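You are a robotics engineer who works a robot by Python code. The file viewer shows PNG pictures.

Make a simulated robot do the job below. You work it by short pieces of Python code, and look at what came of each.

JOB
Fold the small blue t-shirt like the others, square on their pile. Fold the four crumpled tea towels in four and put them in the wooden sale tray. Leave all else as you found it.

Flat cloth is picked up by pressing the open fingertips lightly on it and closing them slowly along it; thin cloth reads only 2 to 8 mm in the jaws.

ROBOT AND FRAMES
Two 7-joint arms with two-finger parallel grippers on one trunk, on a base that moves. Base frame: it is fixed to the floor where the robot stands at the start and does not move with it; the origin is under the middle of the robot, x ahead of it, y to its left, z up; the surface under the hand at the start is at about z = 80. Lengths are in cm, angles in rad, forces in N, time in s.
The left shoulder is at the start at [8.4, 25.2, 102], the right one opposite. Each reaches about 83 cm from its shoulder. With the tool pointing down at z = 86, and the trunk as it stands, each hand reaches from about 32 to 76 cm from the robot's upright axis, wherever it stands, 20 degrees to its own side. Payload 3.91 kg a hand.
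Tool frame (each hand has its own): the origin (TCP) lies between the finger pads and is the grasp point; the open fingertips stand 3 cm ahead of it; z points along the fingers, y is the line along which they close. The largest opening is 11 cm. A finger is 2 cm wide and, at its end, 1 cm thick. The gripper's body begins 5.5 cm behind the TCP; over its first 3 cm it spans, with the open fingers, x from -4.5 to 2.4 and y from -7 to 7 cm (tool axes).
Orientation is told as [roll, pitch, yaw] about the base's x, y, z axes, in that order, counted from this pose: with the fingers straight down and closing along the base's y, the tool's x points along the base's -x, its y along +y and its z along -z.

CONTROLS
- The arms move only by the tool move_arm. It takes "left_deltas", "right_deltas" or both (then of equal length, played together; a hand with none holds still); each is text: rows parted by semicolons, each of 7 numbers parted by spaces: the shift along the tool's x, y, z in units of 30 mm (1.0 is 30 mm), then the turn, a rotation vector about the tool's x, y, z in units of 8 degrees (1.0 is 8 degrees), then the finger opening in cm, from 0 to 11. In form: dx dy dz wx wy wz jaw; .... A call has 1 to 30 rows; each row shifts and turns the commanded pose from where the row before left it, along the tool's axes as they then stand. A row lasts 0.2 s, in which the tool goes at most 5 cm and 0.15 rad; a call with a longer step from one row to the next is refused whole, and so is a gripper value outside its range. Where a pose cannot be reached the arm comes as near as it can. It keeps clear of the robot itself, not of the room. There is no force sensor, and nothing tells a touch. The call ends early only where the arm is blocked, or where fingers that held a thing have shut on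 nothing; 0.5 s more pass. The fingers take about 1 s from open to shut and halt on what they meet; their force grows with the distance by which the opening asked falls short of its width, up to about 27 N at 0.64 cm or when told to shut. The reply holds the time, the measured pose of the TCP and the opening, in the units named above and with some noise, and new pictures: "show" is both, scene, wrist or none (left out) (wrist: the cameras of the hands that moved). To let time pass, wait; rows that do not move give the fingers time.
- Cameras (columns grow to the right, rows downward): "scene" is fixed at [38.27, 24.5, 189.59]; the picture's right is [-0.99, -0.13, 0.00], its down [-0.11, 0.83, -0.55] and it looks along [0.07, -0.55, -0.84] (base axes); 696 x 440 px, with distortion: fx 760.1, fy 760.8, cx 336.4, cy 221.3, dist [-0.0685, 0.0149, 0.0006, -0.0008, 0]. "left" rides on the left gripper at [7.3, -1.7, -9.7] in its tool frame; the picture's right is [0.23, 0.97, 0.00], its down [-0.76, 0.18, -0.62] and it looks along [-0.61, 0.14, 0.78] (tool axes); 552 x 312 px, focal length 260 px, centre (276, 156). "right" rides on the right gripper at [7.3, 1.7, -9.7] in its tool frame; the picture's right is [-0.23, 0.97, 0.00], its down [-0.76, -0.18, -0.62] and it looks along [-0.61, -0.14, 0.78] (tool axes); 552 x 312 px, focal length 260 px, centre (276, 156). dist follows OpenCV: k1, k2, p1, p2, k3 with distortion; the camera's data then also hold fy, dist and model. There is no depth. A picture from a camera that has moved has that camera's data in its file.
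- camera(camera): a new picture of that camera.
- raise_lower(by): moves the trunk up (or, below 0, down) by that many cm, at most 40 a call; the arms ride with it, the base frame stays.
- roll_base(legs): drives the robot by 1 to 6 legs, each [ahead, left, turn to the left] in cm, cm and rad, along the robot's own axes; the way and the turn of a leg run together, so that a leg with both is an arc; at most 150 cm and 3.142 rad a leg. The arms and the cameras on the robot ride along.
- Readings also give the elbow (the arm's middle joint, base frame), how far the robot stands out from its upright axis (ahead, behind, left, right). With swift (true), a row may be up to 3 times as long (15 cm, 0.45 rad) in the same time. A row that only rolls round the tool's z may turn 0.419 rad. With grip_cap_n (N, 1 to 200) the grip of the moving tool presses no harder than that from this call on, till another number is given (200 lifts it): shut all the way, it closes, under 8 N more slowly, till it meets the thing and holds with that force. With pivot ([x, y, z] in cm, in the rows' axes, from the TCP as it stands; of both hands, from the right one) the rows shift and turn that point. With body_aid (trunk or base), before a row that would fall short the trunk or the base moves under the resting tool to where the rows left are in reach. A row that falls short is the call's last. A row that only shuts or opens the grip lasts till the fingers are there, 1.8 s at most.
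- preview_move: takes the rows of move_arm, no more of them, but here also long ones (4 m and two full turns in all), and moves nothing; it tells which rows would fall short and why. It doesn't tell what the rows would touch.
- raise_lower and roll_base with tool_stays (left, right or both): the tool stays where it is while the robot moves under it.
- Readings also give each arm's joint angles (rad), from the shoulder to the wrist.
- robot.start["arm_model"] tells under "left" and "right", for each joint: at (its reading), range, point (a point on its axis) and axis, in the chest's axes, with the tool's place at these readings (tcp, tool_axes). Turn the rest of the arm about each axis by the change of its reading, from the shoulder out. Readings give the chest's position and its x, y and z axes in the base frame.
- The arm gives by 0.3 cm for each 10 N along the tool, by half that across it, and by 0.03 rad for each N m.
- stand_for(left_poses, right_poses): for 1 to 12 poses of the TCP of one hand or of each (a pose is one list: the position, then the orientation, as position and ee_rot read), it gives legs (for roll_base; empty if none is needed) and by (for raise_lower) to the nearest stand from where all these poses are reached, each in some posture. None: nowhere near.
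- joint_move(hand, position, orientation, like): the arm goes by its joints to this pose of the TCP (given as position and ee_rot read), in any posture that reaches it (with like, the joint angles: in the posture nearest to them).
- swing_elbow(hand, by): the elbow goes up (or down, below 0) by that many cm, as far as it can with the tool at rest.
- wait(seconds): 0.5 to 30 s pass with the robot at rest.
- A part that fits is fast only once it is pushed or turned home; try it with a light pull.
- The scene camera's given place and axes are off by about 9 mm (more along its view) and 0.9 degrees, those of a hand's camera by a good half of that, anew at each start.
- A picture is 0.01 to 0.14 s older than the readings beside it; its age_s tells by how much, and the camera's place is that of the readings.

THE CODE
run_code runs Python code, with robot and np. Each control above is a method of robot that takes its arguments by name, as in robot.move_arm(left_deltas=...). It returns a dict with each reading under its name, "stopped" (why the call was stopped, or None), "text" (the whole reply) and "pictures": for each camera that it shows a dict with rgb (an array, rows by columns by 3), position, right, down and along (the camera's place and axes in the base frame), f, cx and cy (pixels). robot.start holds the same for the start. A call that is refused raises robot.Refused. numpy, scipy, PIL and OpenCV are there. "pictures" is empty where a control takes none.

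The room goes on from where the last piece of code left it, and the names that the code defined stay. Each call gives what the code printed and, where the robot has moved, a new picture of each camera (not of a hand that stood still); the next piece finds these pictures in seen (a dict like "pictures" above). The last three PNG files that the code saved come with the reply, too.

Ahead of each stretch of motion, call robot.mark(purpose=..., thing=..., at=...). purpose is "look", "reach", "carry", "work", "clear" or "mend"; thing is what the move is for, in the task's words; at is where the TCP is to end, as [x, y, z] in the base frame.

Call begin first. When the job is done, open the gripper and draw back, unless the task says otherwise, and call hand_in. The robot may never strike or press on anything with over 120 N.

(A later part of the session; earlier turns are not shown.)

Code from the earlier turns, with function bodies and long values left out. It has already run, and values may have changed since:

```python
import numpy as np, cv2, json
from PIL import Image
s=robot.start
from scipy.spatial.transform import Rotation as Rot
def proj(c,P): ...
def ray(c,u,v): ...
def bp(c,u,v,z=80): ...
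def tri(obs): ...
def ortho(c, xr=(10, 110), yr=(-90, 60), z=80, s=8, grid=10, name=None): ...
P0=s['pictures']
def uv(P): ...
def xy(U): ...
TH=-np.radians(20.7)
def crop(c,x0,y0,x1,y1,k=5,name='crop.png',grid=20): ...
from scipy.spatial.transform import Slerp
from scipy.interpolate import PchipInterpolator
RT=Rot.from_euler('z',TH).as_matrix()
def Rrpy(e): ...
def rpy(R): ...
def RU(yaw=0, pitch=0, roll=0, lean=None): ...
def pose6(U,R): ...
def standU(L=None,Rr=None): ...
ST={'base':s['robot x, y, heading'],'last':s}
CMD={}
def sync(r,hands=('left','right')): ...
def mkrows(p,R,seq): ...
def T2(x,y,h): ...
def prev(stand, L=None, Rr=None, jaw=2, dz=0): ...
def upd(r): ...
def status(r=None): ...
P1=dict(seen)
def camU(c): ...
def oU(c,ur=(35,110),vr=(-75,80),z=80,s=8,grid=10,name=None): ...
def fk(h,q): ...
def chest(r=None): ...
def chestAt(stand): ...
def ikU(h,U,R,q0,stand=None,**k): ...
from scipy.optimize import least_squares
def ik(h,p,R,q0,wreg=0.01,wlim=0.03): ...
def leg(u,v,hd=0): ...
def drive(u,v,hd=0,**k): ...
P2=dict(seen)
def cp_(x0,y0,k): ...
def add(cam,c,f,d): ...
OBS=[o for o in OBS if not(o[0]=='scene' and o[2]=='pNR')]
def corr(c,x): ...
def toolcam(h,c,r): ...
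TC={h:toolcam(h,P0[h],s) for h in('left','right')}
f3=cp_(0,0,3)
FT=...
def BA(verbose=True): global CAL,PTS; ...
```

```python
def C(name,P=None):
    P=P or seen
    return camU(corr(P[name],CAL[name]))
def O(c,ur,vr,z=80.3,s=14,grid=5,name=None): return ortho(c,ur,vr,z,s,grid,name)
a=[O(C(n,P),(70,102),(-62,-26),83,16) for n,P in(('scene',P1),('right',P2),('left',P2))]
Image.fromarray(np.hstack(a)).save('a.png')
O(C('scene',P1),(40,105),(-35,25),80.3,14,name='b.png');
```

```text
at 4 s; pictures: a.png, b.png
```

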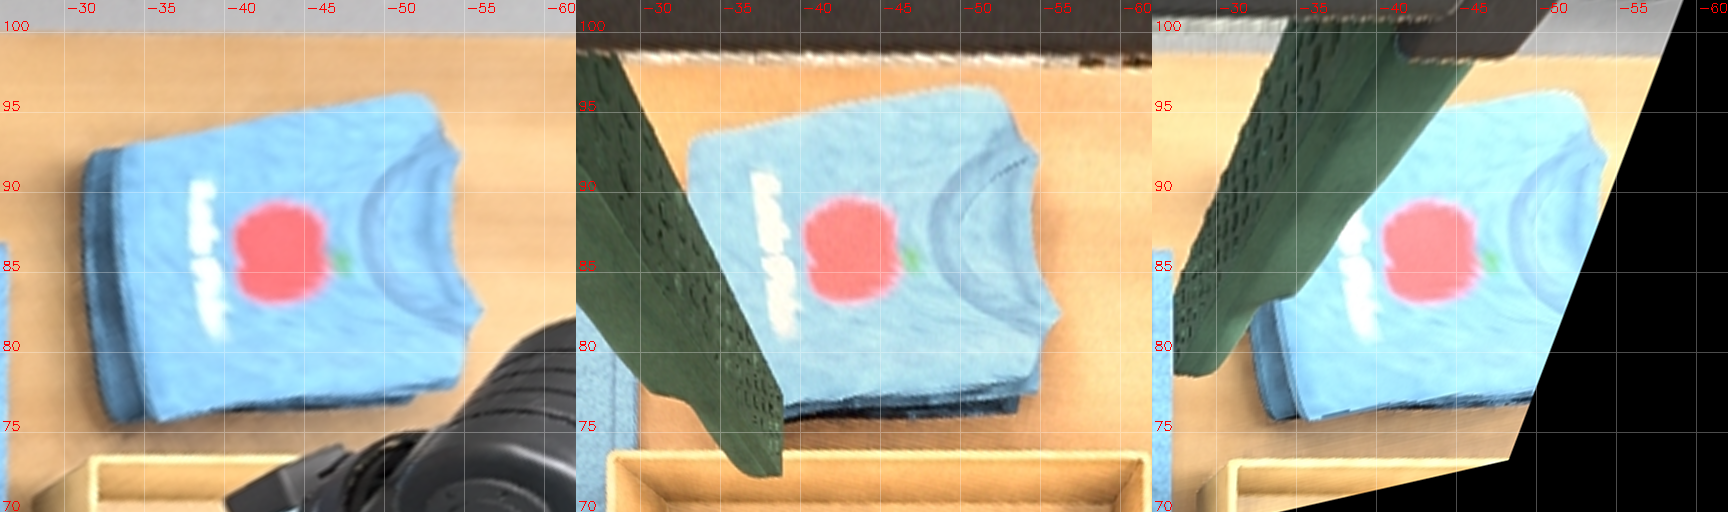

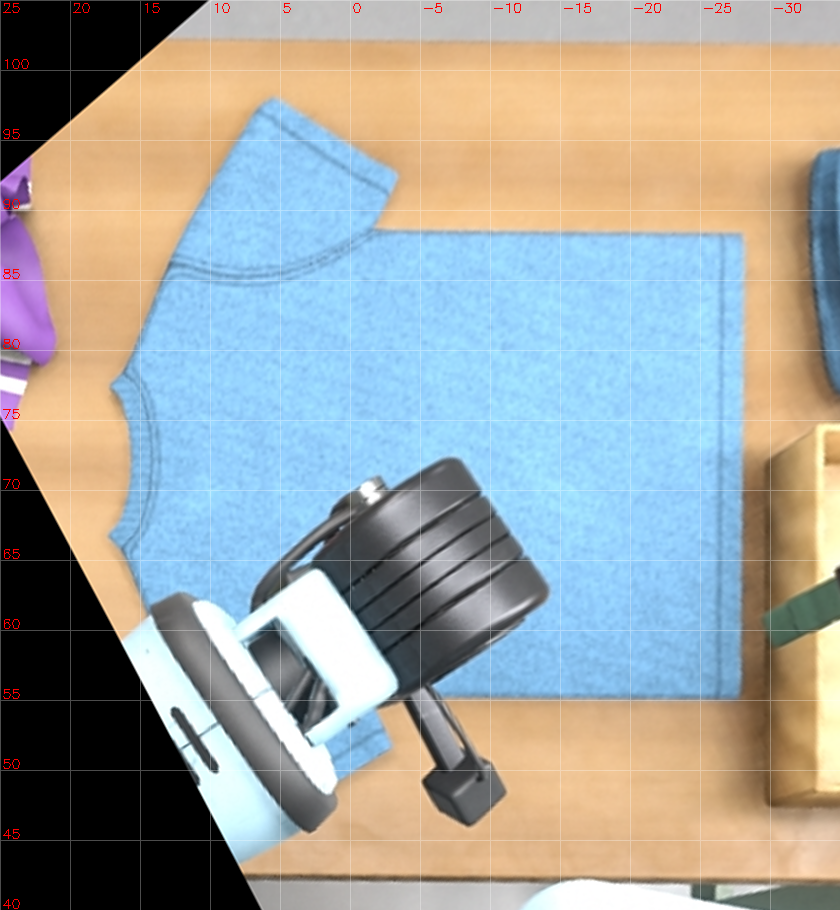

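```python
from scipy.interpolate import CubicHermiteSpline
HN={'L':'left','R':'right'}
def cur(h): return uv(CMD[h][0]),CMD[h][1].copy(),CMD[h][2]
def build(K,vmax=20.,wmax=.6,tmin=0.2,times=None,start=None):
    # K: hand -> list of (U,R,jaw) (R, jaw may be None); keys of both hands are passed together
    n=max(len(v) for v in K.values());keys={}
    for h,S in K.items():
        U,R,j=start[h] if start else cur(h);ks=[(U,R,j)]
        for a in list(S)+[S[-1]]*(n-len(S)):
            a=tuple(a)+(None,)*(3-len(a));U=np.array(a[0],float) if a[0] is not None else U;R=a[1] if a[1] is not None else R;j=a[2] if a[2] is not None else j;ks.append((U,R,j))
        keys[h]=ks
    vm=np.broadcast_to(vmax,n);dt=[]
    for i in range(n):
        dt.append(max([tmin]+[max(np.linalg.norm(k[i+1][0]-k[i][0])/vm[i],Rot.from_matrix(k[i][1].T@k[i+1][1]).magnitude()/wmax) for k in keys.values()]))
    dt=np.array(times if times is not None else dt,float)
    for tr in range(40):
        N=max(1,int(np.ceil(dt.sum()/.2-1e-6)));T=np.r_[0,np.cumsum(dt)];ts=np.linspace(0,T[-1],N+1)[1:];out={};ok=True
        for h,k in keys.items():
            Pk=np.array([a[0] for a in k])
            D=PchipInterpolator(T,Pk).derivative()(T);D[0]=(Pk[1]-Pk[0])/dt[0]*.6;D[-1]=(Pk[-1]-Pk[-2])/dt[-1]*.4
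            P=CubicHermiteSpline(T,Pk,D)(ts);Rs=Slerp(T,Rot.from_matrix([a[1] for a in k]))(np.clip(ts,0,T[-1]));J=np.interp(ts,T,[a[2] for a in k])
            out[h]=[(P[i],Rs[i].as_matrix(),J[i]) for i in range(N)]
            PP=np.vstack([Pk[:1],P]);RR=Rot.concatenate([Rot.from_matrix(k[0][1]),Rs])
            if np.linalg.norm(np.diff(PP,axis=0),axis=1).max()>4.9 or (RR[:-1].inv()*RR[1:]).magnitude().max()>.147: ok=False
        if ok: return out
        dt=dt*1.05
    raise Exception('cannot time')
def kwrows(seq,i0=0,i1=None):
    return {h+'_deltas':mkrows(CMD[h][0],CMD[h][1],[(xy(U),R,j) for U,R,j in S[i0:i1]]) for h,S in seq.items()}
def pv(seq):
    N=len(next(iter(seq.values())));idx=np.unique(np.round(np.linspace(0,N-1,min(N,30))).astype(int))
    return robot.preview_move(**kwrows({h:[S[i] for i in idx] for h,S in seq.items()}))['text']
def play(seq,check=True,quiet=False,**k):
    N=len(next(iter(seq.values())))
    if check:
        t=pv(seq)
        if 'short' in t: print('PREVIEW',t); raise Exception('would fall short')
    nc=int(np.ceil(N/30));cuts=np.round(np.linspace(0,N,nc+1)).astype(int)
    for a,b in zip(cuts[:-1],cuts[1:]):
        r=robot.move_arm(**kwrows(seq,a,b),**k);upd(r)
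        for h,S in seq.items(): CMD[h]=[xy(S[b-1][0]),S[b-1][1],S[b-1][2]]
        if r['stopped'] or 'short' in r['text']:
            print('!!!',r['text']);status();sync(r,list(seq));raise Exception('stopped')
    if not quiet: print('rows',N);status()
    return r
def KK(L,R): return {h:S for h,S in(('left',L),('right',R)) if S}
def mark(p,t,U): robot.mark(purpose=p,thing=t,at=[round(float(a),1) for a in xy(U)])
def go(L=None,R=None,m=None,vmax=20.,wmax=.6,times=None,dry=False,**k):
    seq=build(KK(L,R),vmax,wmax,times=times)
    if dry: print(len(next(iter(seq.values()))),pv(seq));return
    if m: mark(m[0],m[1],next(iter(seq.values()))[-1][0])
    return play(seq,**k)
SH='small blue t-shirt'
r=go(L=[([49.8,3,90],RU(0,0),4)],m=('reach',SH))
mark('reach',SH,[56.3,-24.3,97])
r=robot.joint_move(hand='right',position=[float(a) for a in xy([56.3,-24.3,97])],orientation=[0,0,float(TH)],like=[2.1,0.7,-1.56,2.2,1.6,-1.57,1.5]);upd(r);print(r['text']);sync(r,['right']);status()
```

```text
rows 9
t 6.5 stopped None base [ 19.4 -10.2] -0.4 chest [18.76, -18.13, 114.57] bow 26.8
  left [49.7   3.07 89.97] ypr [-0.1 -0.1 -0.1] open 4.0 err [-0.1   0.07 -0.03] 0.2 q [ 1.85  0.7  -1.58  2.47  1.38 -1.6   1.77] elb [ 53.  34. 109.]
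  right [ 62.78 -50.93 106.28] ypr [-0.7  0.   0.1] open 11.0 err [-0.02  0.02  0.08] 0.1 q [ 0.09  2.13  0.39  1.91  2.05 -1.37  0.51] elb [ 35. -63. 130.]
clock: 11.2
left_position: [47.62, -14.79, 89.95]
left_ee_rot: [0.0, -0.002, -0.363]
left_opening: 4.0
left_joint angles: [1.869, 0.696, -1.6, 2.463, 1.382, -1.585, 1.773]
left_elbow: [61.6, 12.69, 109.11]
right_position: [44.09, -42.71, 96.95]
right_ee_rot: [0.0, 0.002, -0.365]
right_opening: 11.0
right_joint angles: [2.046, 0.702, -1.503, 2.258, 1.623, -1.625, 1.553]
right_elbow: [29.9, -69.99, 114.21]
trunk travel left (down, up): [-39.9, 11.5]
robot x, y, heading: [14.56, -16.39, -0.368]
stands out: [42.0, 29.0, 50.0, 51.0]
chest position: [18.74, -18.17, 114.64]
chest axes: [[0.8334, -0.3216, -0.4495], [0.36, 0.933, 0.0001], [0.4193, -0.1618, 0.8933]]
t 11.2 stopped None base [ 19.4 -10.2] -0.4 chest [18.74, -18.17, 114.64] bow 26.7
  left [49.77  3.   89.95] ypr [-0.1 -0.1 -0. ] open 4.0 err [-0.03 -0.   -0.05] 0.2 q [ 1.87  0.7  -1.6   2.46  1.38 -1.58  1.77] elb [ 53.  34. 109.]
  right [ 56.34 -24.37  96.95] ypr [-0.2  0.1 -0. ] open 11.0 err [0. 0. 0.] 0.0 q [ 2.05  0.7  -1.5   2.26  1.62 -1.62  1.55] elb [ 53. -55. 114.]
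at 11 s; pictures: scene, right, left
```

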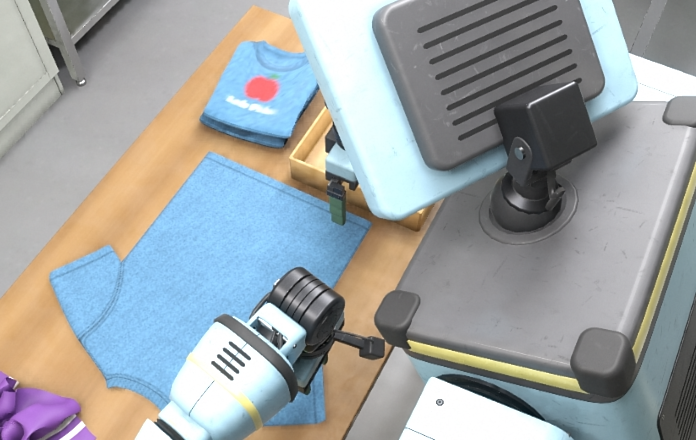

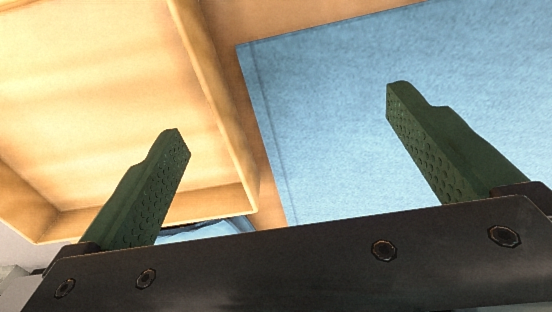

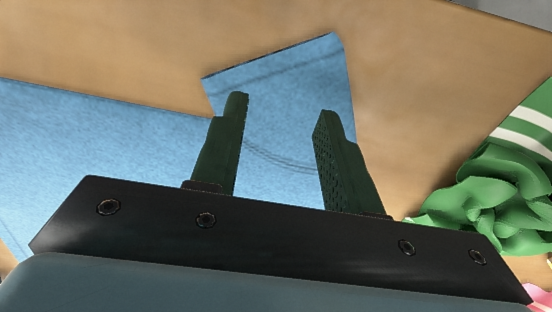

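```python
P3=dict(seen)
cl,cr=C('left'),C('right')
print(bp(cl,201,79,80.5),bp(cl,337,32,80.5),bp(cl,214,117,80.5),bp(cr,235.5,45,80.4))
r=go(L=[([49.8,3,85.5],),([49.8,3,83.9],)],R=[([56.3,-24.3,88],RU(0,0),4),([56.3,-24.3,83.9],)],m=('reach',SH),vmax=[14,8])
r=robot.wait(seconds=.5);upd(r);status()
```

```text
[51.65253072 -2.91059001 80.5       ] [46.05793499  6.21837692 80.5       ] [54.86672258 -1.6551225  80.5       ] [ 55.23421454 -28.25612428  80.4       ]
rows 6
t 12.9 stopped None base [ 19.4 -10.2] -0.4 chest [18.75, -18.15, 114.55] bow 26.8
  left [49.81  3.01 83.87] ypr [-0.2 -0.1  0. ] open 4.0 err [ 0.01  0.01 -0.03] 0.2 q [ 1.75  0.7  -1.7   2.4   1.18 -1.53  1.74] elb [ 52.  34. 105.]
  right [ 56.3  -24.26  83.9 ] ypr [ 0.2 -0.3  0. ] open 4.06 err [-0.    0.04  0.  ] 0.3 q [ 1.83  0.69 -1.71  2.2   1.27 -1.45  1.54] elb [ 52. -55. 107.]
t 13.4 stopped None base [ 19.4 -10.2] -0.4 chest [18.75, -18.15, 114.55] bow 26.8
  left [49.82  3.01 83.88] ypr [-0.2 -0.1  0. ] open 4.0 err [ 0.02  0.01 -0.02] 0.2 q [ 1.75  0.7  -1.7   2.4   1.18 -1.53  1.74] elb [ 52.  34. 105.]
  right [ 56.28 -24.27  83.93] ypr [ 0.2 -0.3  0. ] open 4.06 err [-0.02  0.03  0.03] 0.3 q [ 1.83  0.69 -1.71  2.2   1.27 -1.45  1.54] elb [ 52. -55. 107.]
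at 13 s; pictures: scene, right, left
```

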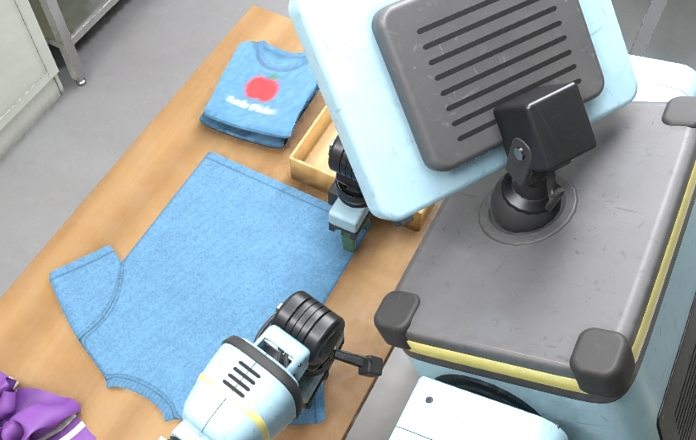

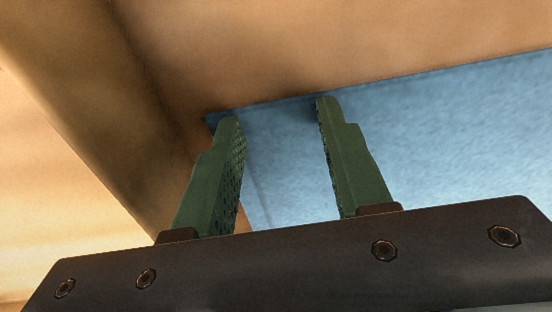

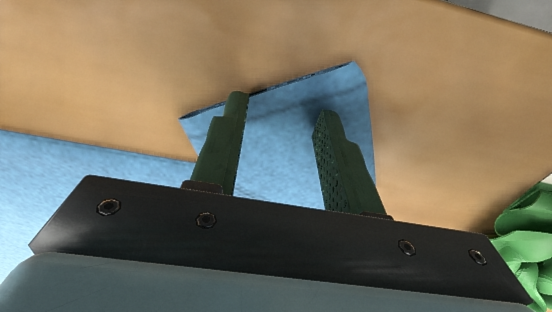

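```python
def errz(h): return ST['last'][h+'_position'][2]-CMD[h][0][2]
def touch(hands,thr=.09,step=.25,zmin=82.0,nmax=8):
    for i in range(nmax):
        K={}
        for h in hands:
            U,R,j=cur(h)
            if errz(h)<thr and U[2]>zmin: K[h]=[(U-[0,0,step if errz(h)<.05 else step/2],R,j)]*2
        if not K: break
        play(K,check=False,quiet=True)
        print({h:(round(CMD[h][0][2],2),round(errz(h),2)) for h in hands})
touch(['left','right'],step=.3);status()
```

```text
{'left': (np.float64(83.6), np.float64(-0.01)), 'right': (np.float64(83.6), np.float64(0.03))}
{'left': (np.float64(83.3), np.float64(-0.03)), 'right': (np.float64(83.3), np.float64(0.23))}
{'left': (np.float64(83.0), np.float64(0.12)), 'right': (np.float64(83.3), np.float64(0.23))}
t 14.9 stopped None base [ 19.4 -10.2] -0.4 chest [18.72, -18.14, 114.55] bow 26.8
  left [49.73  2.97 83.12] ypr [-0.1 -0.1 -0. ] open 4.0 err [-0.07 -0.03  0.12] 0.2 q [ 1.73  0.69 -1.72  2.4   1.16 -1.52  1.74] elb [ 52.  34. 105.]
  right [ 56.29 -24.26  83.53] ypr [ 0.2 -0.5 -0.1] open 4.06 err [-0.01  0.04  0.23] 0.6 q [ 1.82  0.68 -1.72  2.2   1.26 -1.45  1.54] elb [ 52. -55. 107.]
at 15 s; pictures: scene, right, left
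```

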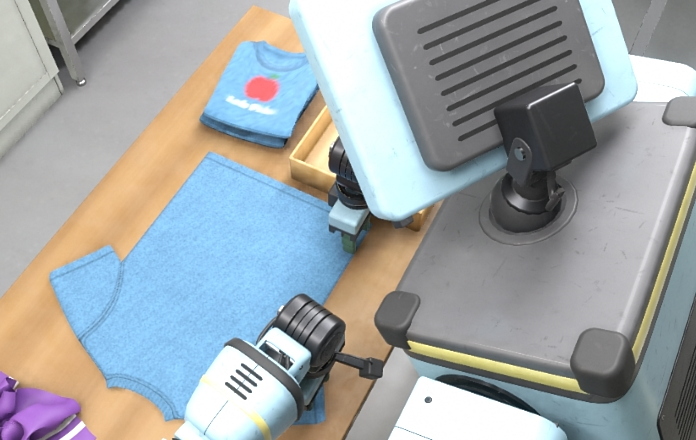

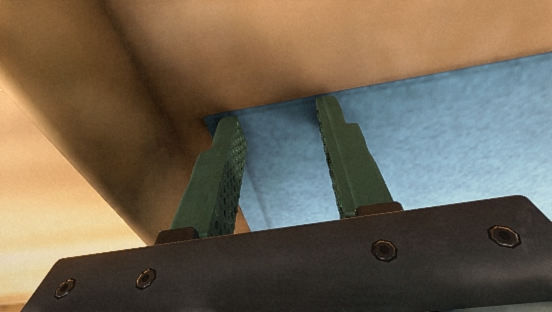

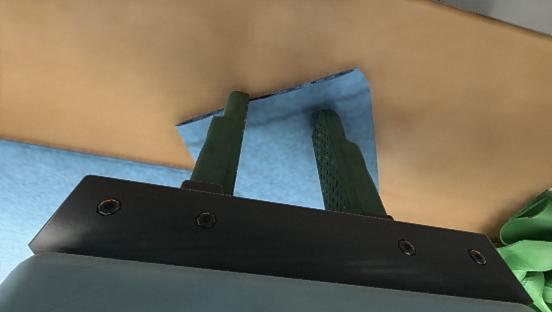

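```python
def pinch(hands,step=.6,**k):
    j0=max(CMD[h][2] for h in hands);n=int(np.ceil(j0/step));K={}
    for h in hands:
        U,R,j=cur(h);K[h]=[(U,R,j*(1-(i+1)/n)) for i in range(n)]
    return play(K,check=False,**k)
mark('work',SH,cur('left')[0])
r=pinch(['left','right'])
```

```text
rows 7
t 22.5 stopped None base [ 19.4 -10.2] -0.4 chest [18.71, -18.14, 114.55] bow 26.8
  left [49.78  2.97 83.11] ypr [-0.1  0.1 -0.4] open 0.56 err [-0.02 -0.03  0.11] 0.4 q [ 1.73  0.7  -1.71  2.4   1.16 -1.51  1.73] elb [ 52.  34. 105.]
  right [ 56.29 -24.21  83.53] ypr [ 0.4 -0.2 -0.3] open 0.53 err [-0.01  0.09  0.23] 0.5 q [ 1.82  0.68 -1.72  2.19  1.26 -1.45  1.53] elb [ 52. -54. 107.]
at 23 s; pictures: scene, right, left
```

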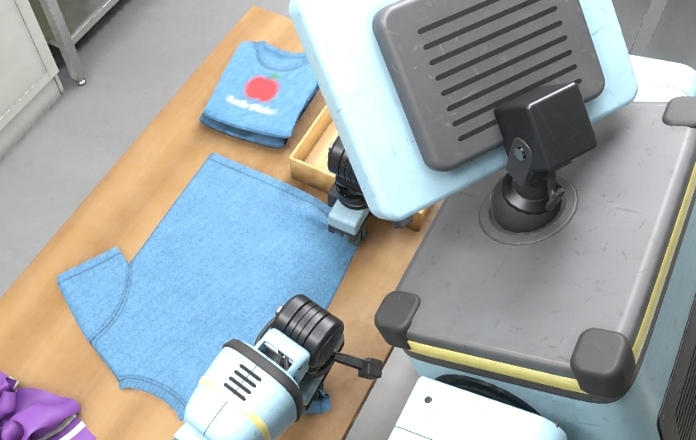

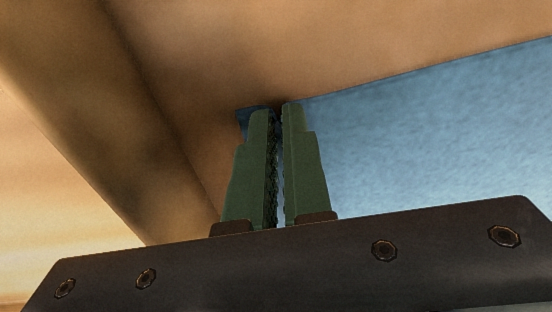

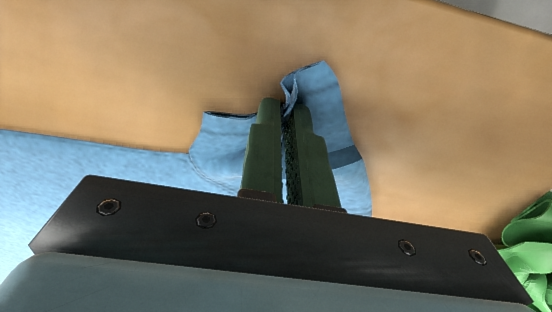

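```python
O(C('scene'),(40,105),(-35,25),80.3,14,name='a.png');crop(seen['left'],150,20,420,220,4,'b.png');crop(seen['right'],150,40,420,240,4,'c.png');
```

```text
at 23 s; pictures: a.png, b.png, c.png
```

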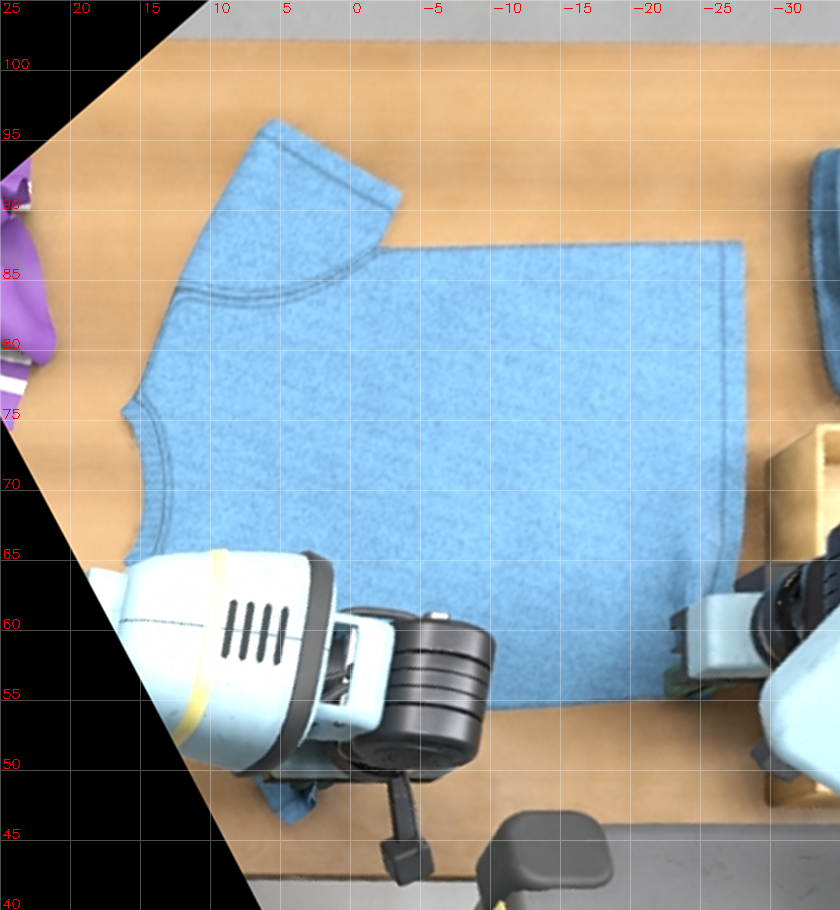

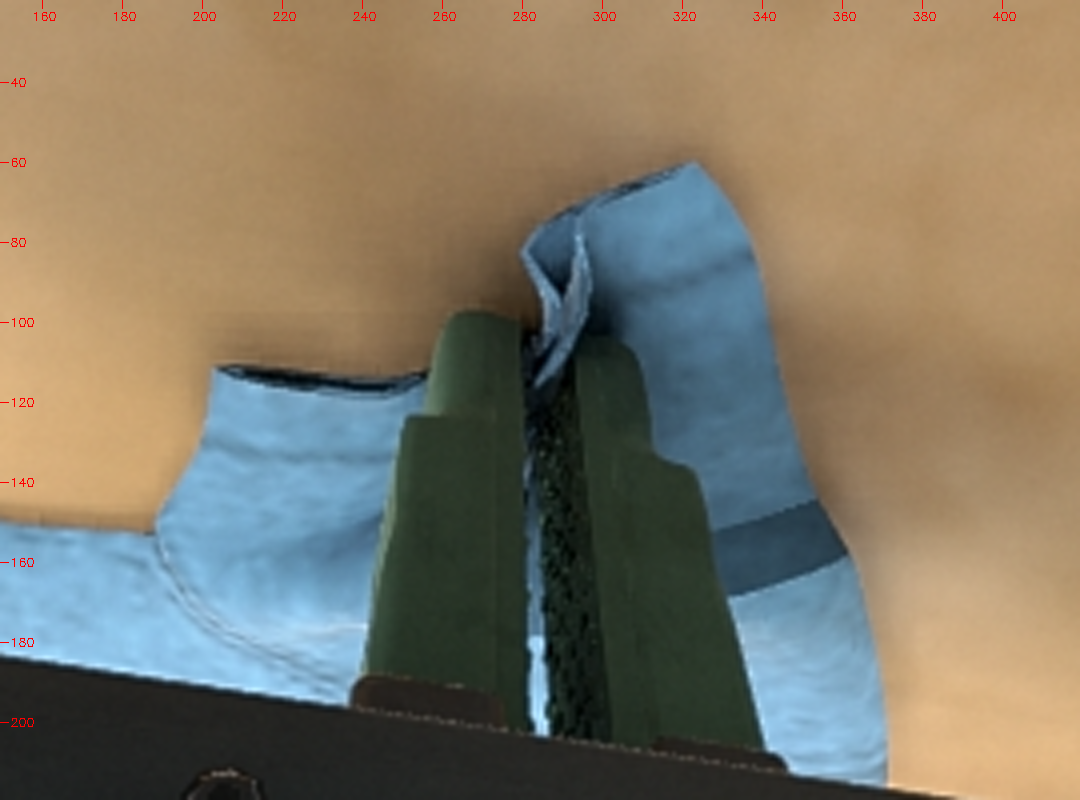

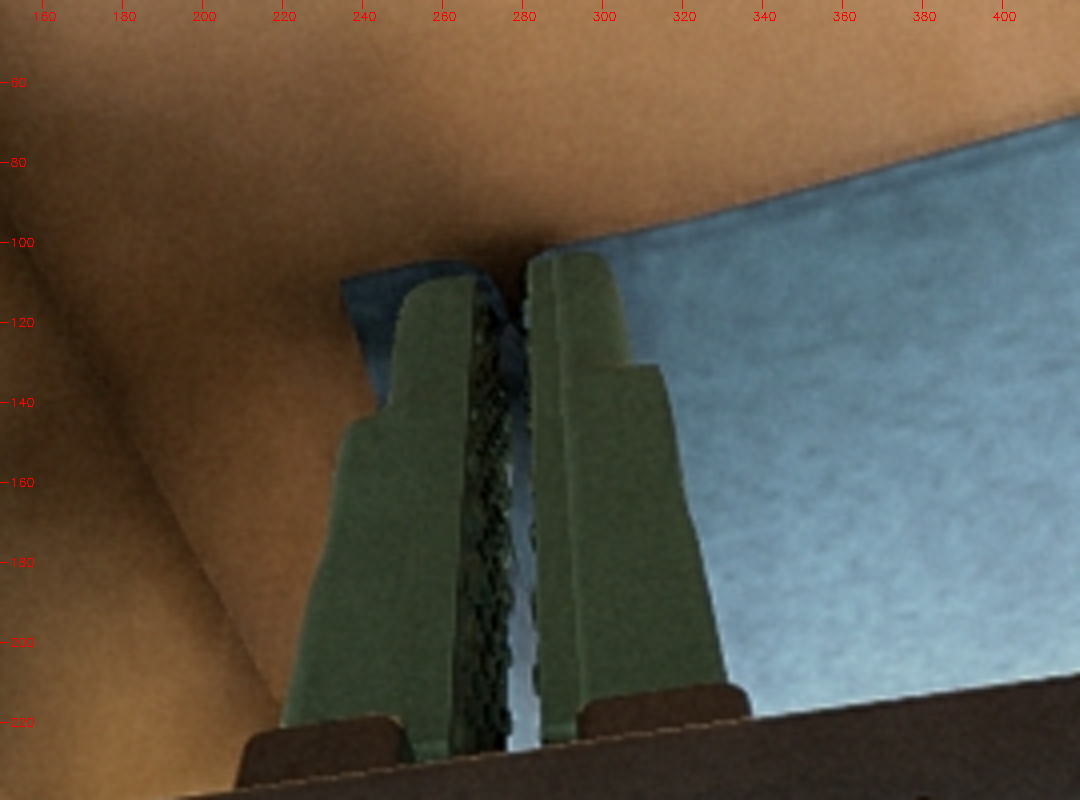

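```python
def tp(Ut,R,j=None): return (np.array(Ut,float)-3*(RT.T@R[:,2]),R,j)
def tipU(h):
    U,R,j=cur(h);return U+3*(RT.T@R[:,2])
def arc(a,b,hgt,Ra,Rb,fr):
    a=np.array(a,float);b=np.array(b,float);sl=Slerp([0,1],Rot.from_matrix([Ra,Rb]));out=[]
    for f in fr:
        w=(1-np.cos(np.pi*f))/2;w=.6*w+.4*f
        p=a+(b-a)*w+[0,0,hgt*np.sin(np.pi*f)];out.append(tp(p,sl(f).as_matrix()))
    return out
fr=np.linspace(0,1,9)[1:]
L=arc([49.8,3,80.2],[72.8,3,82.6],8.5,RU(0,0),RU(0,33),fr)
R=arc([56.3,-24.3,80.6],[67.4,-24.3,82.6],4.0,RU(0,0),RU(0,40),fr)
go(L,R,vmax=10,dry=True)
r=go(L,R,vmax=10,m=('work',SH))
O(C('scene'),(40,105),(-35,25),80.5,14,name='a.png');
```

```text
17 every row is in reach
rows 17
t 26.9 stopped None base [ 19.4 -10.2] -0.4 chest [18.75, -18.18, 114.49] bow 26.8
  left [74.39  2.9  85.04] ypr [-0.1 33.  -0. ] open 0.36 err [-0.05 -0.1  -0.08] 0.1 q [ 1.82  0.19 -1.56  0.8   1.78 -1.87  0.64] elb [ 58.  18. 106.]
  right [ 69.34 -24.25  84.95] ypr [ 0.2 39.9  0. ] open 0.31 err [0.01 0.05 0.05] 0.2 q [ 1.81  0.29 -1.62  1.02  1.92 -1.88  0.77] elb [ 57. -42. 106.]
at 27 s; pictures: scene, right, left, a.png
```

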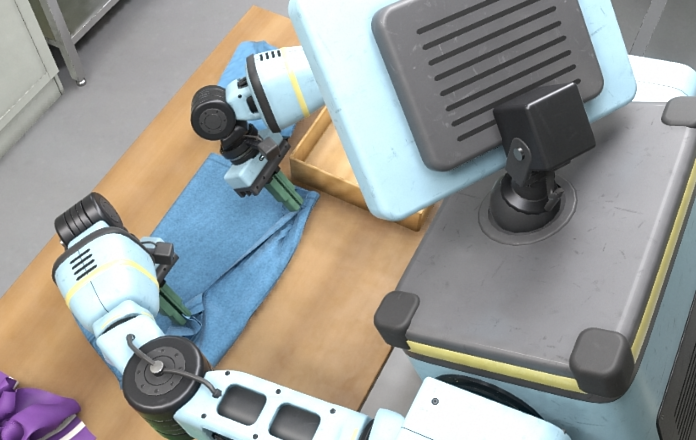

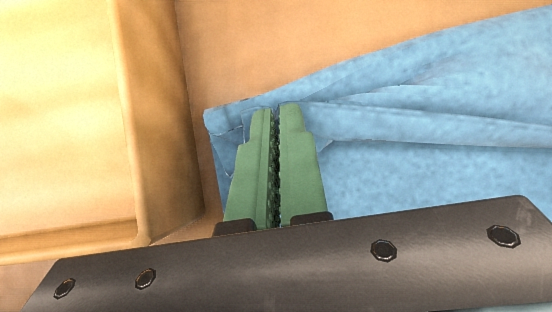

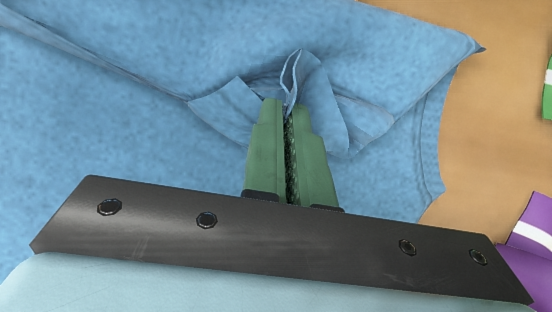

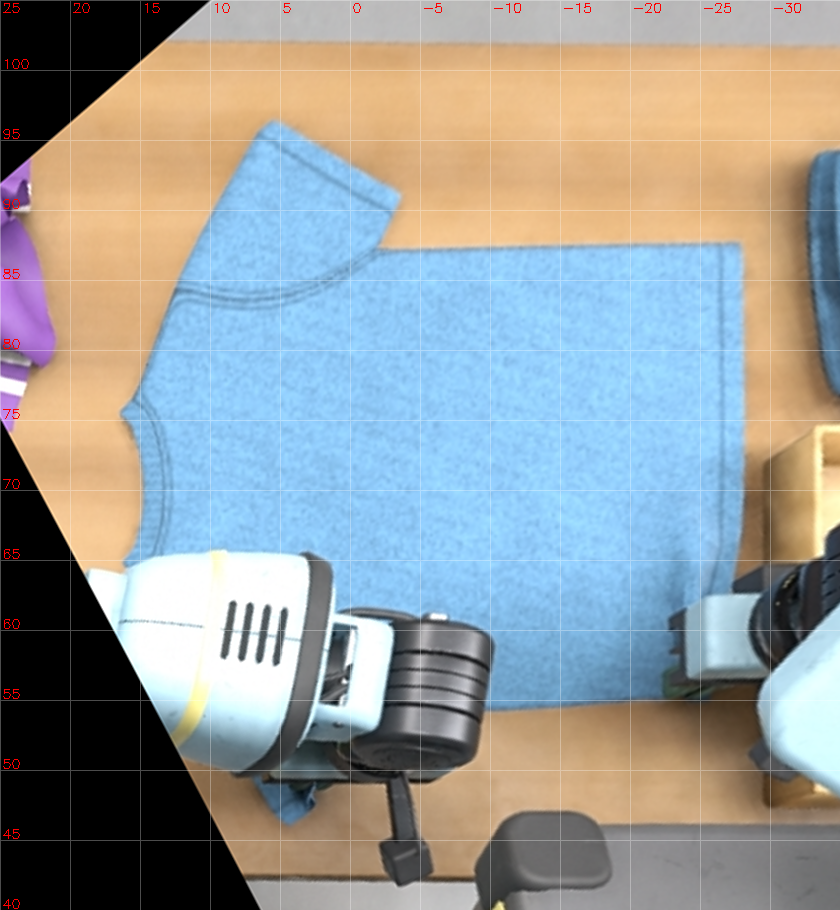

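```python
def snap(*names):
    out={}
    for n in names or('scene','left','right'): out[n]=robot.camera(camera=n)['pictures'][n]
    return out
P=dict(seen)
a=[O(C(n,P),(52,92),(-32,20),81,14) for n in('scene',)]
Image.fromarray(np.hstack(a)).save('a.png')
crop(P['left'],0,0,552,240,3,'b.png');crop(P['right'],150,0,552,220,4,'c.png');
```

```text
at 27 s; pictures: a.png, b.png, c.png
```

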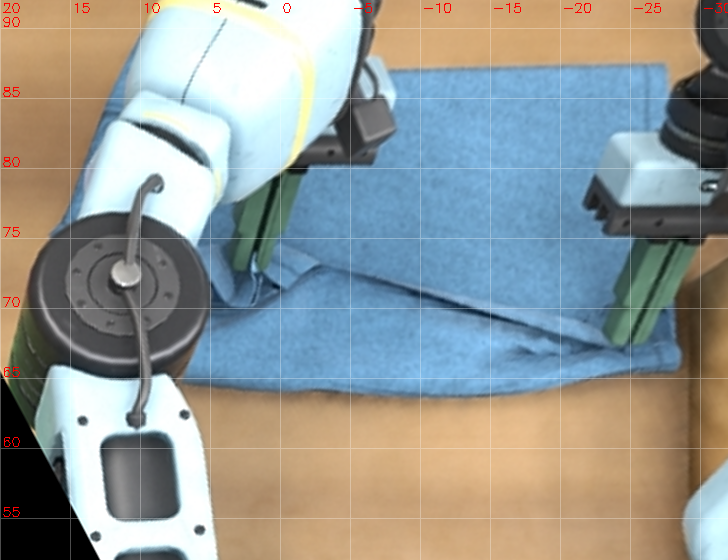

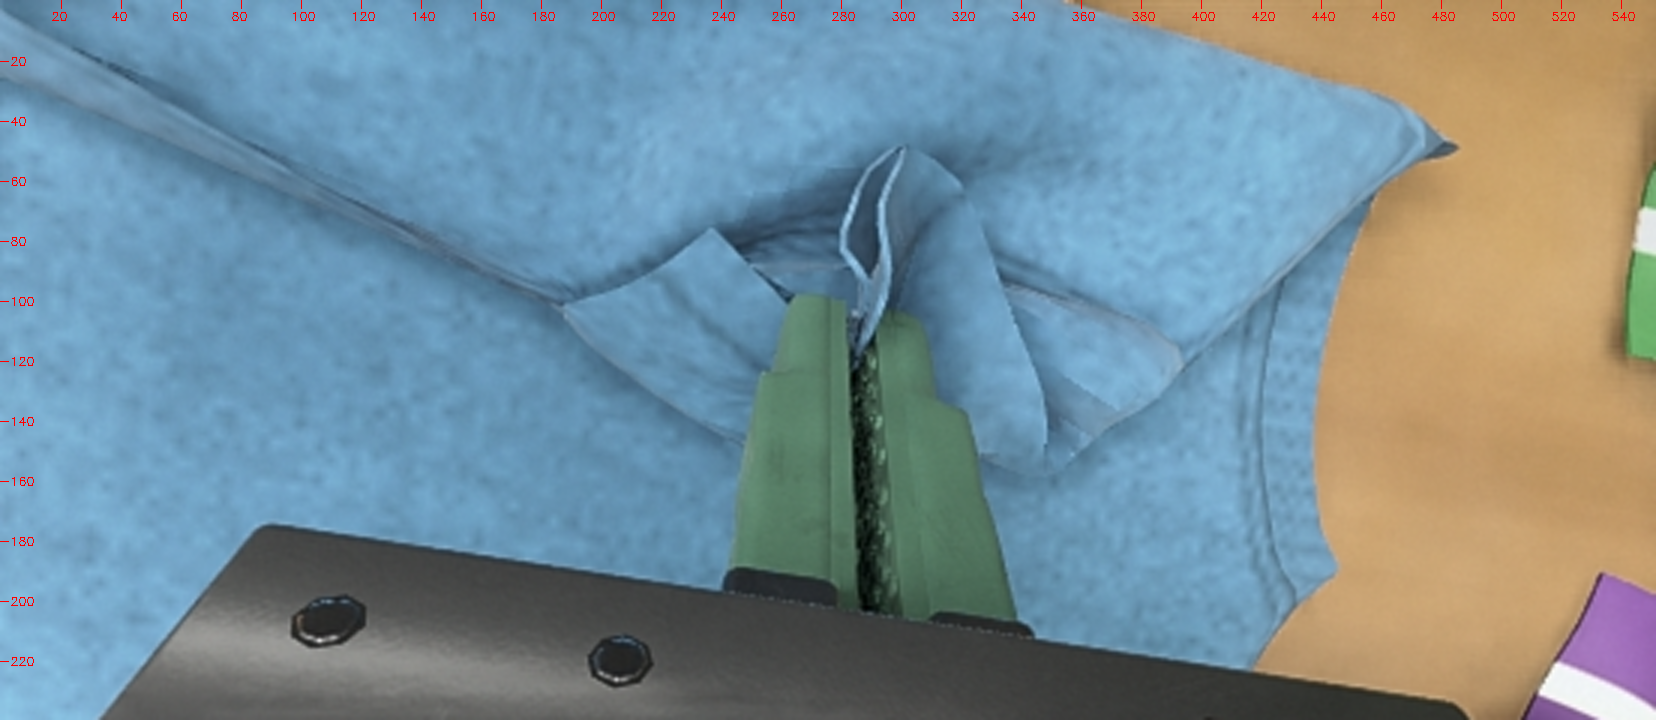

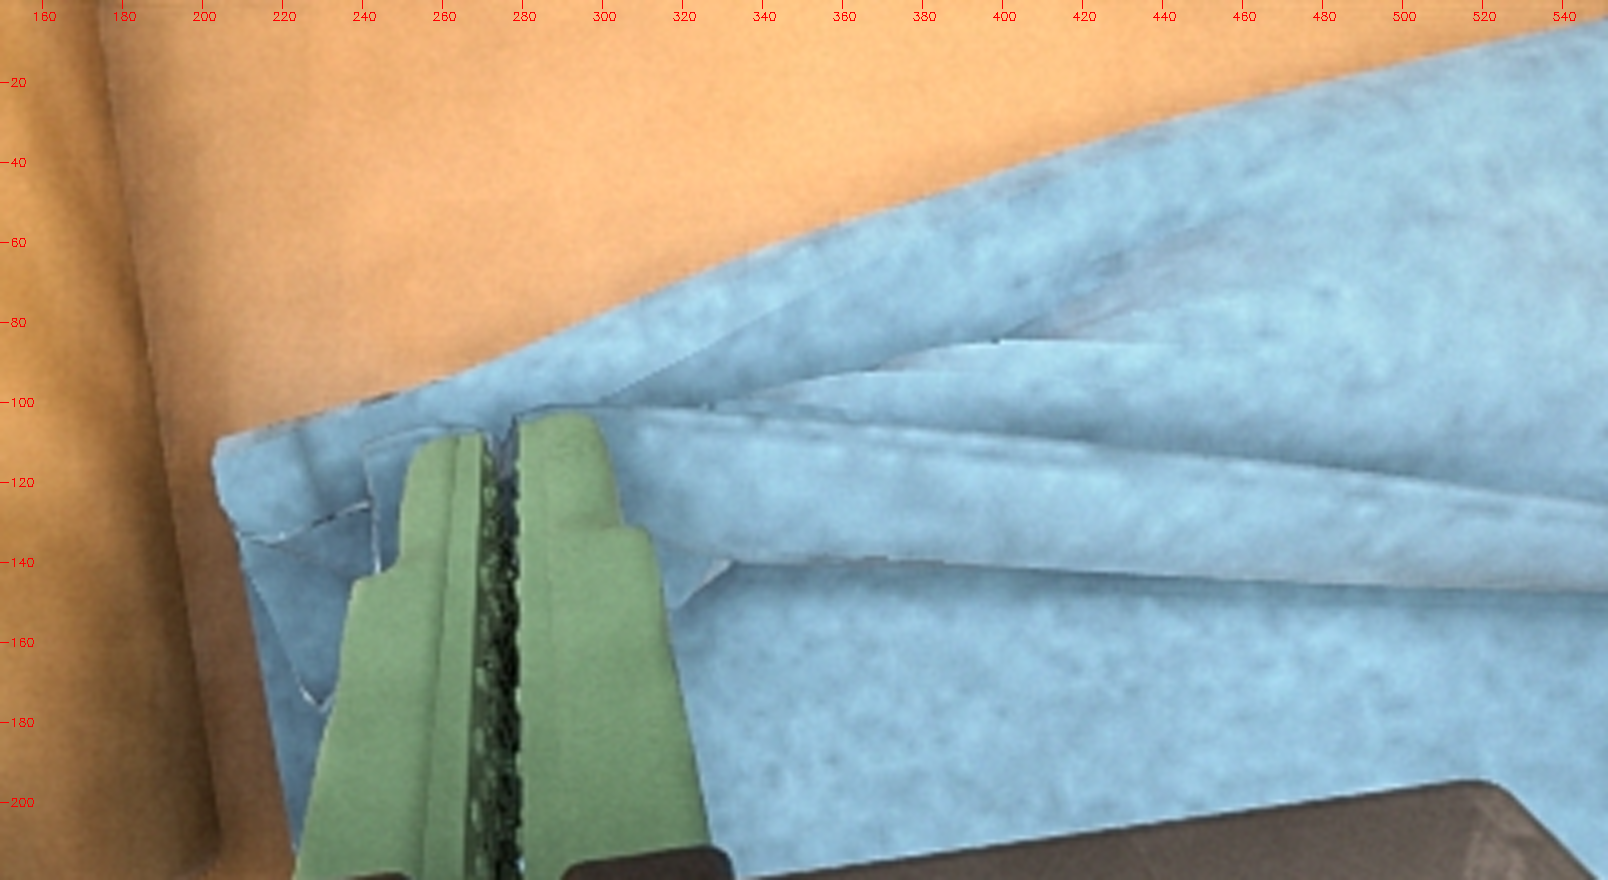

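```python
Lk=[(73,9,25),(66,13,10),(59,11.5,0),(55,6.5,0),(57,4,5),(63,3.5,20),(66.5,2.8,33)]
Rk=[(68.5,5.5,30),(65.5,7.8,12),(61,6.3,0),(58.5,3.2,0),(59.3,2.3,8),(61.5,2.2,25),(63,2.0,38)]
L=[tp([u,3,80+h],RU(0,p)) for u,h,p in Lk];R=[tp([u,-24.3,80.4+h],RU(0,p)) for u,h,p in Rk]
r=go(L,R,vmax=10,m=('mend',SH))
P=snap()
O(C('scene',P),(52,92),(-32,20),81,18,name='a.png');
```

```text
rows 22
t 31.7 stopped None base [ 19.4 -10.2] -0.4 chest [18.73, -18.14, 114.61] bow 26.7
  left [68.11  3.05 85.33] ypr [-0.4 33.  -0.3] open 0.36 err [-0.03  0.05  0.01] 0.3 q [ 1.81  0.39 -1.58  1.26  1.85 -1.78  0.89] elb [ 57.  25. 106.]
  right [ 64.86 -24.17  84.87] ypr [-0.1 37.8 -0.2] open 0.31 err [0.01 0.13 0.11] 0.2 q [ 1.81  0.42 -1.63  1.33  1.92 -1.78  0.94] elb [ 56. -47. 106.]
at 32 s; pictures: scene, right, left, a.png
```

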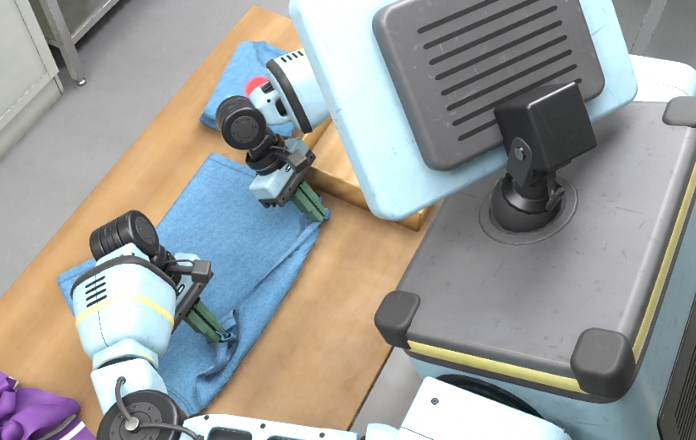

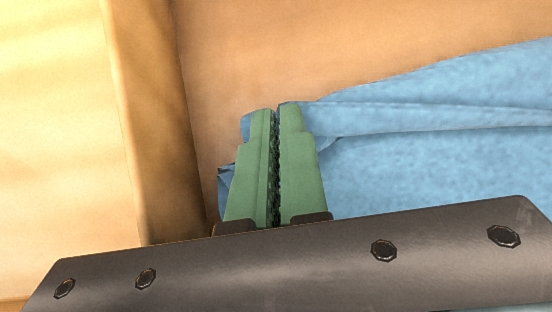

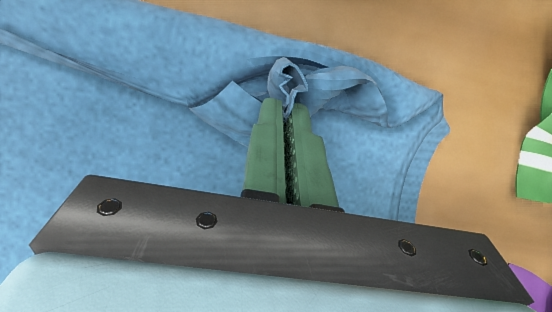

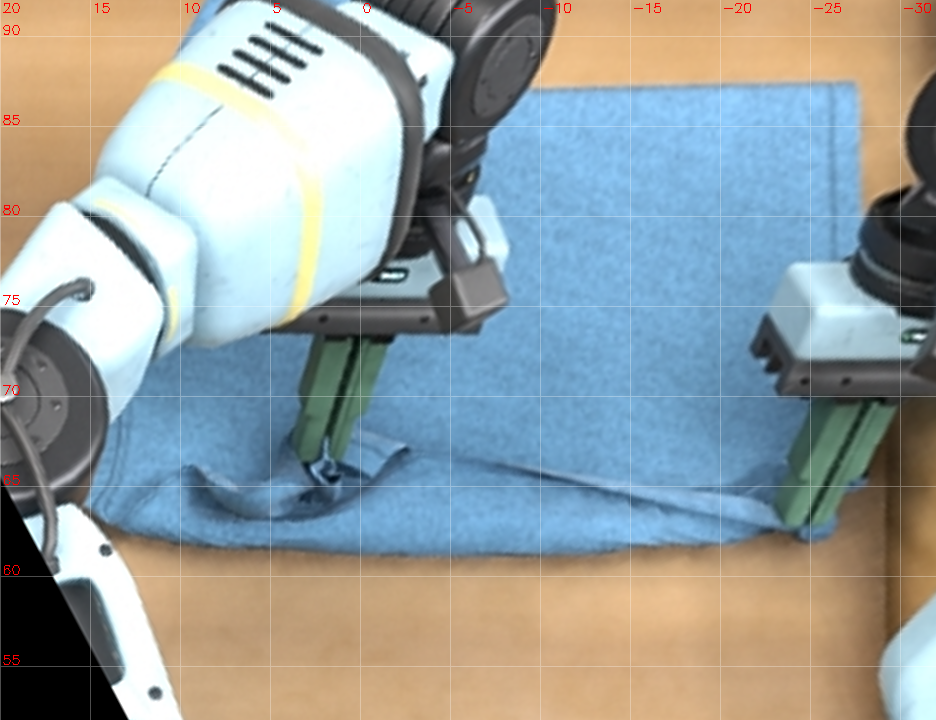

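```python
Lk=[(65,7,20),(59,9,5),(53,5.5,0),(49.8,2,0),(49.2,0.15,0)]
Rk=[(63,4.5,22),(60.5,5.2,8),(57.5,3.2,0),(56.2,1.2,0),(56.0,0.1,0)]
L=[tp([u,3,80+h],RU(0,p)) for u,h,p in Lk];R=[tp([u,-24.3,80.4+h],RU(0,p)) for u,h,p in Rk]
r=go(L,R,vmax=10,m=('mend',SH))
P=snap()
O(C('scene',P),(42,100),(-32,20),80.5,14,name='a.png');
```

```text
rows 13
t 34.9 stopped None base [ 19.4 -10.2] -0.4 chest [18.77, -18.15, 114.48] bow 26.9
  left [49.15  2.97 83.24] ypr [-0.2 -0.1  0.2] open 0.34 err [-0.05 -0.03  0.09] 0.3 q [ 1.77  0.68 -1.76  2.42  1.16 -1.5   1.77] elb [ 53.  33. 106.]
  right [ 56.02 -24.24  83.58] ypr [0.  0.1 0.1] open 0.31 err [0.02 0.06 0.08] 0.2 q [ 1.86  0.68 -1.76  2.2   1.28 -1.42  1.55] elb [ 53. -54. 108.]
at 35 s; pictures: scene, right, left, a.png
```

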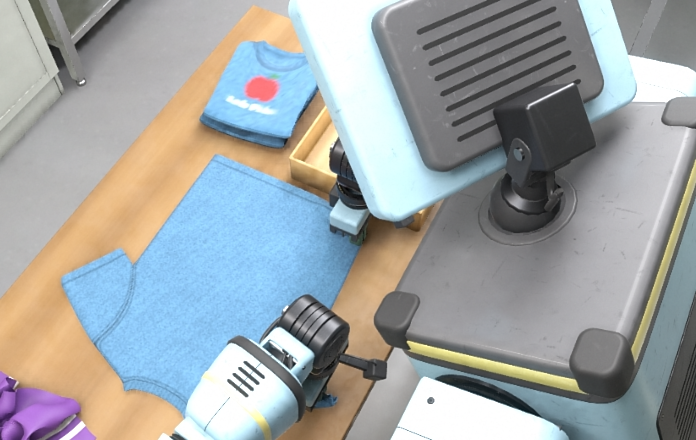

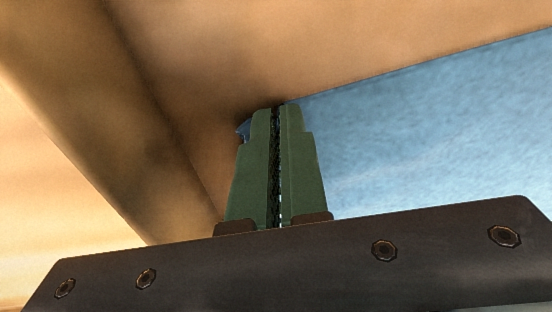

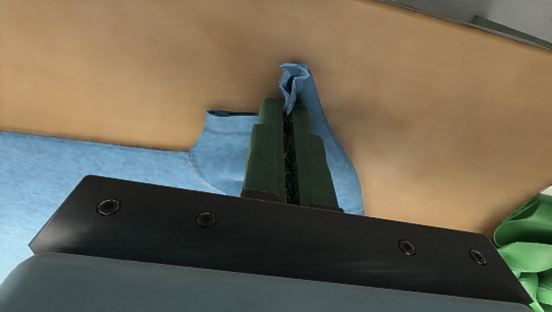

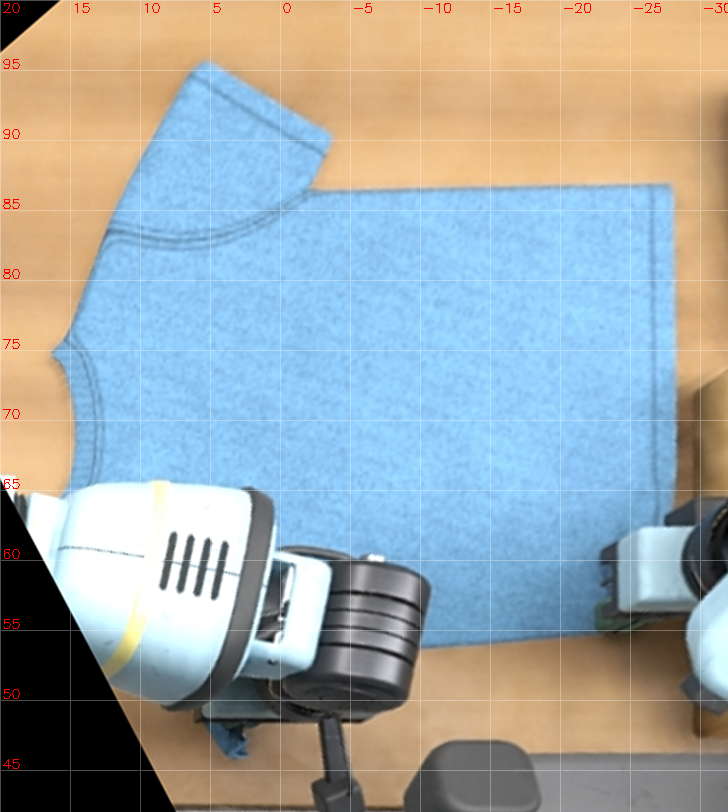

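```python
K={}
for h in('left','right'):
    U,R,j=cur(h);K[h]=[(U+[0,0,-.01*(i+1)],R,jj) for i,jj in enumerate([1.2,1.9,2.6,3.3,4,4.4,4.4])]
mark('mend',SH,cur('left')[0]);play(K,check=False)
Lq=[([49.2,3,85.5],RU(-15),4),([49.2,2.3,87],RU(-58),3)];Rq=[([56,-24.3,85.5],RU(-15),4),([55.8,-25,87],RU(-90),3)]
go(Lq,Rq,dry=True)
r=go(Lq,Rq,m=('mend',SH),wmax=.7)
P=snap()
O(C('scene',P),(42,100),(-32,20),80.5,14,name='a.png');
```

```text
rows 7
t 42.0 stopped None base [ 19.4 -10.2] -0.4 chest [18.76, -18.15, 114.47] bow 26.9
  left [49.16  3.   83.18] ypr [ 0.2 -0.1 -0.1] open 4.34 err [-0.04  0.    0.1 ] 0.2 q [ 1.77  0.69 -1.75  2.42  1.16 -1.5   1.77] elb [ 52.  34. 106.]
  right [ 56.06 -24.23  83.55] ypr [ 0.  -0.1 -0. ] open 4.42 err [0.06 0.07 0.12] 0.1 q [ 1.86  0.68 -1.76  2.2   1.28 -1.42  1.55] elb [ 53. -54. 108.]
14 every row is in reach
rows 12
t 45.3 stopped None base [ 19.4 -10.2] -0.4 chest [18.78, -18.15, 114.52] bow 26.8
  left [49.12  2.31 86.95] ypr [-57.8  -0.3   0. ] open 2.94 err [-0.08  0.01 -0.05] 0.4 q [ 1.94  0.65 -1.79  2.45  1.3  -1.45  0.82] elb [ 54.  33. 110.]
  right [ 55.82 -24.95  87.01] ypr [-89.9   0.    0.3] open 2.91 err [0.02 0.05 0.01] 0.3 q [ 1.43  0.67 -1.18  2.26  1.19 -1.84  3.  ] elb [ 49. -54.  99.]
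at 45 s; pictures: scene, right, left, a.png
```

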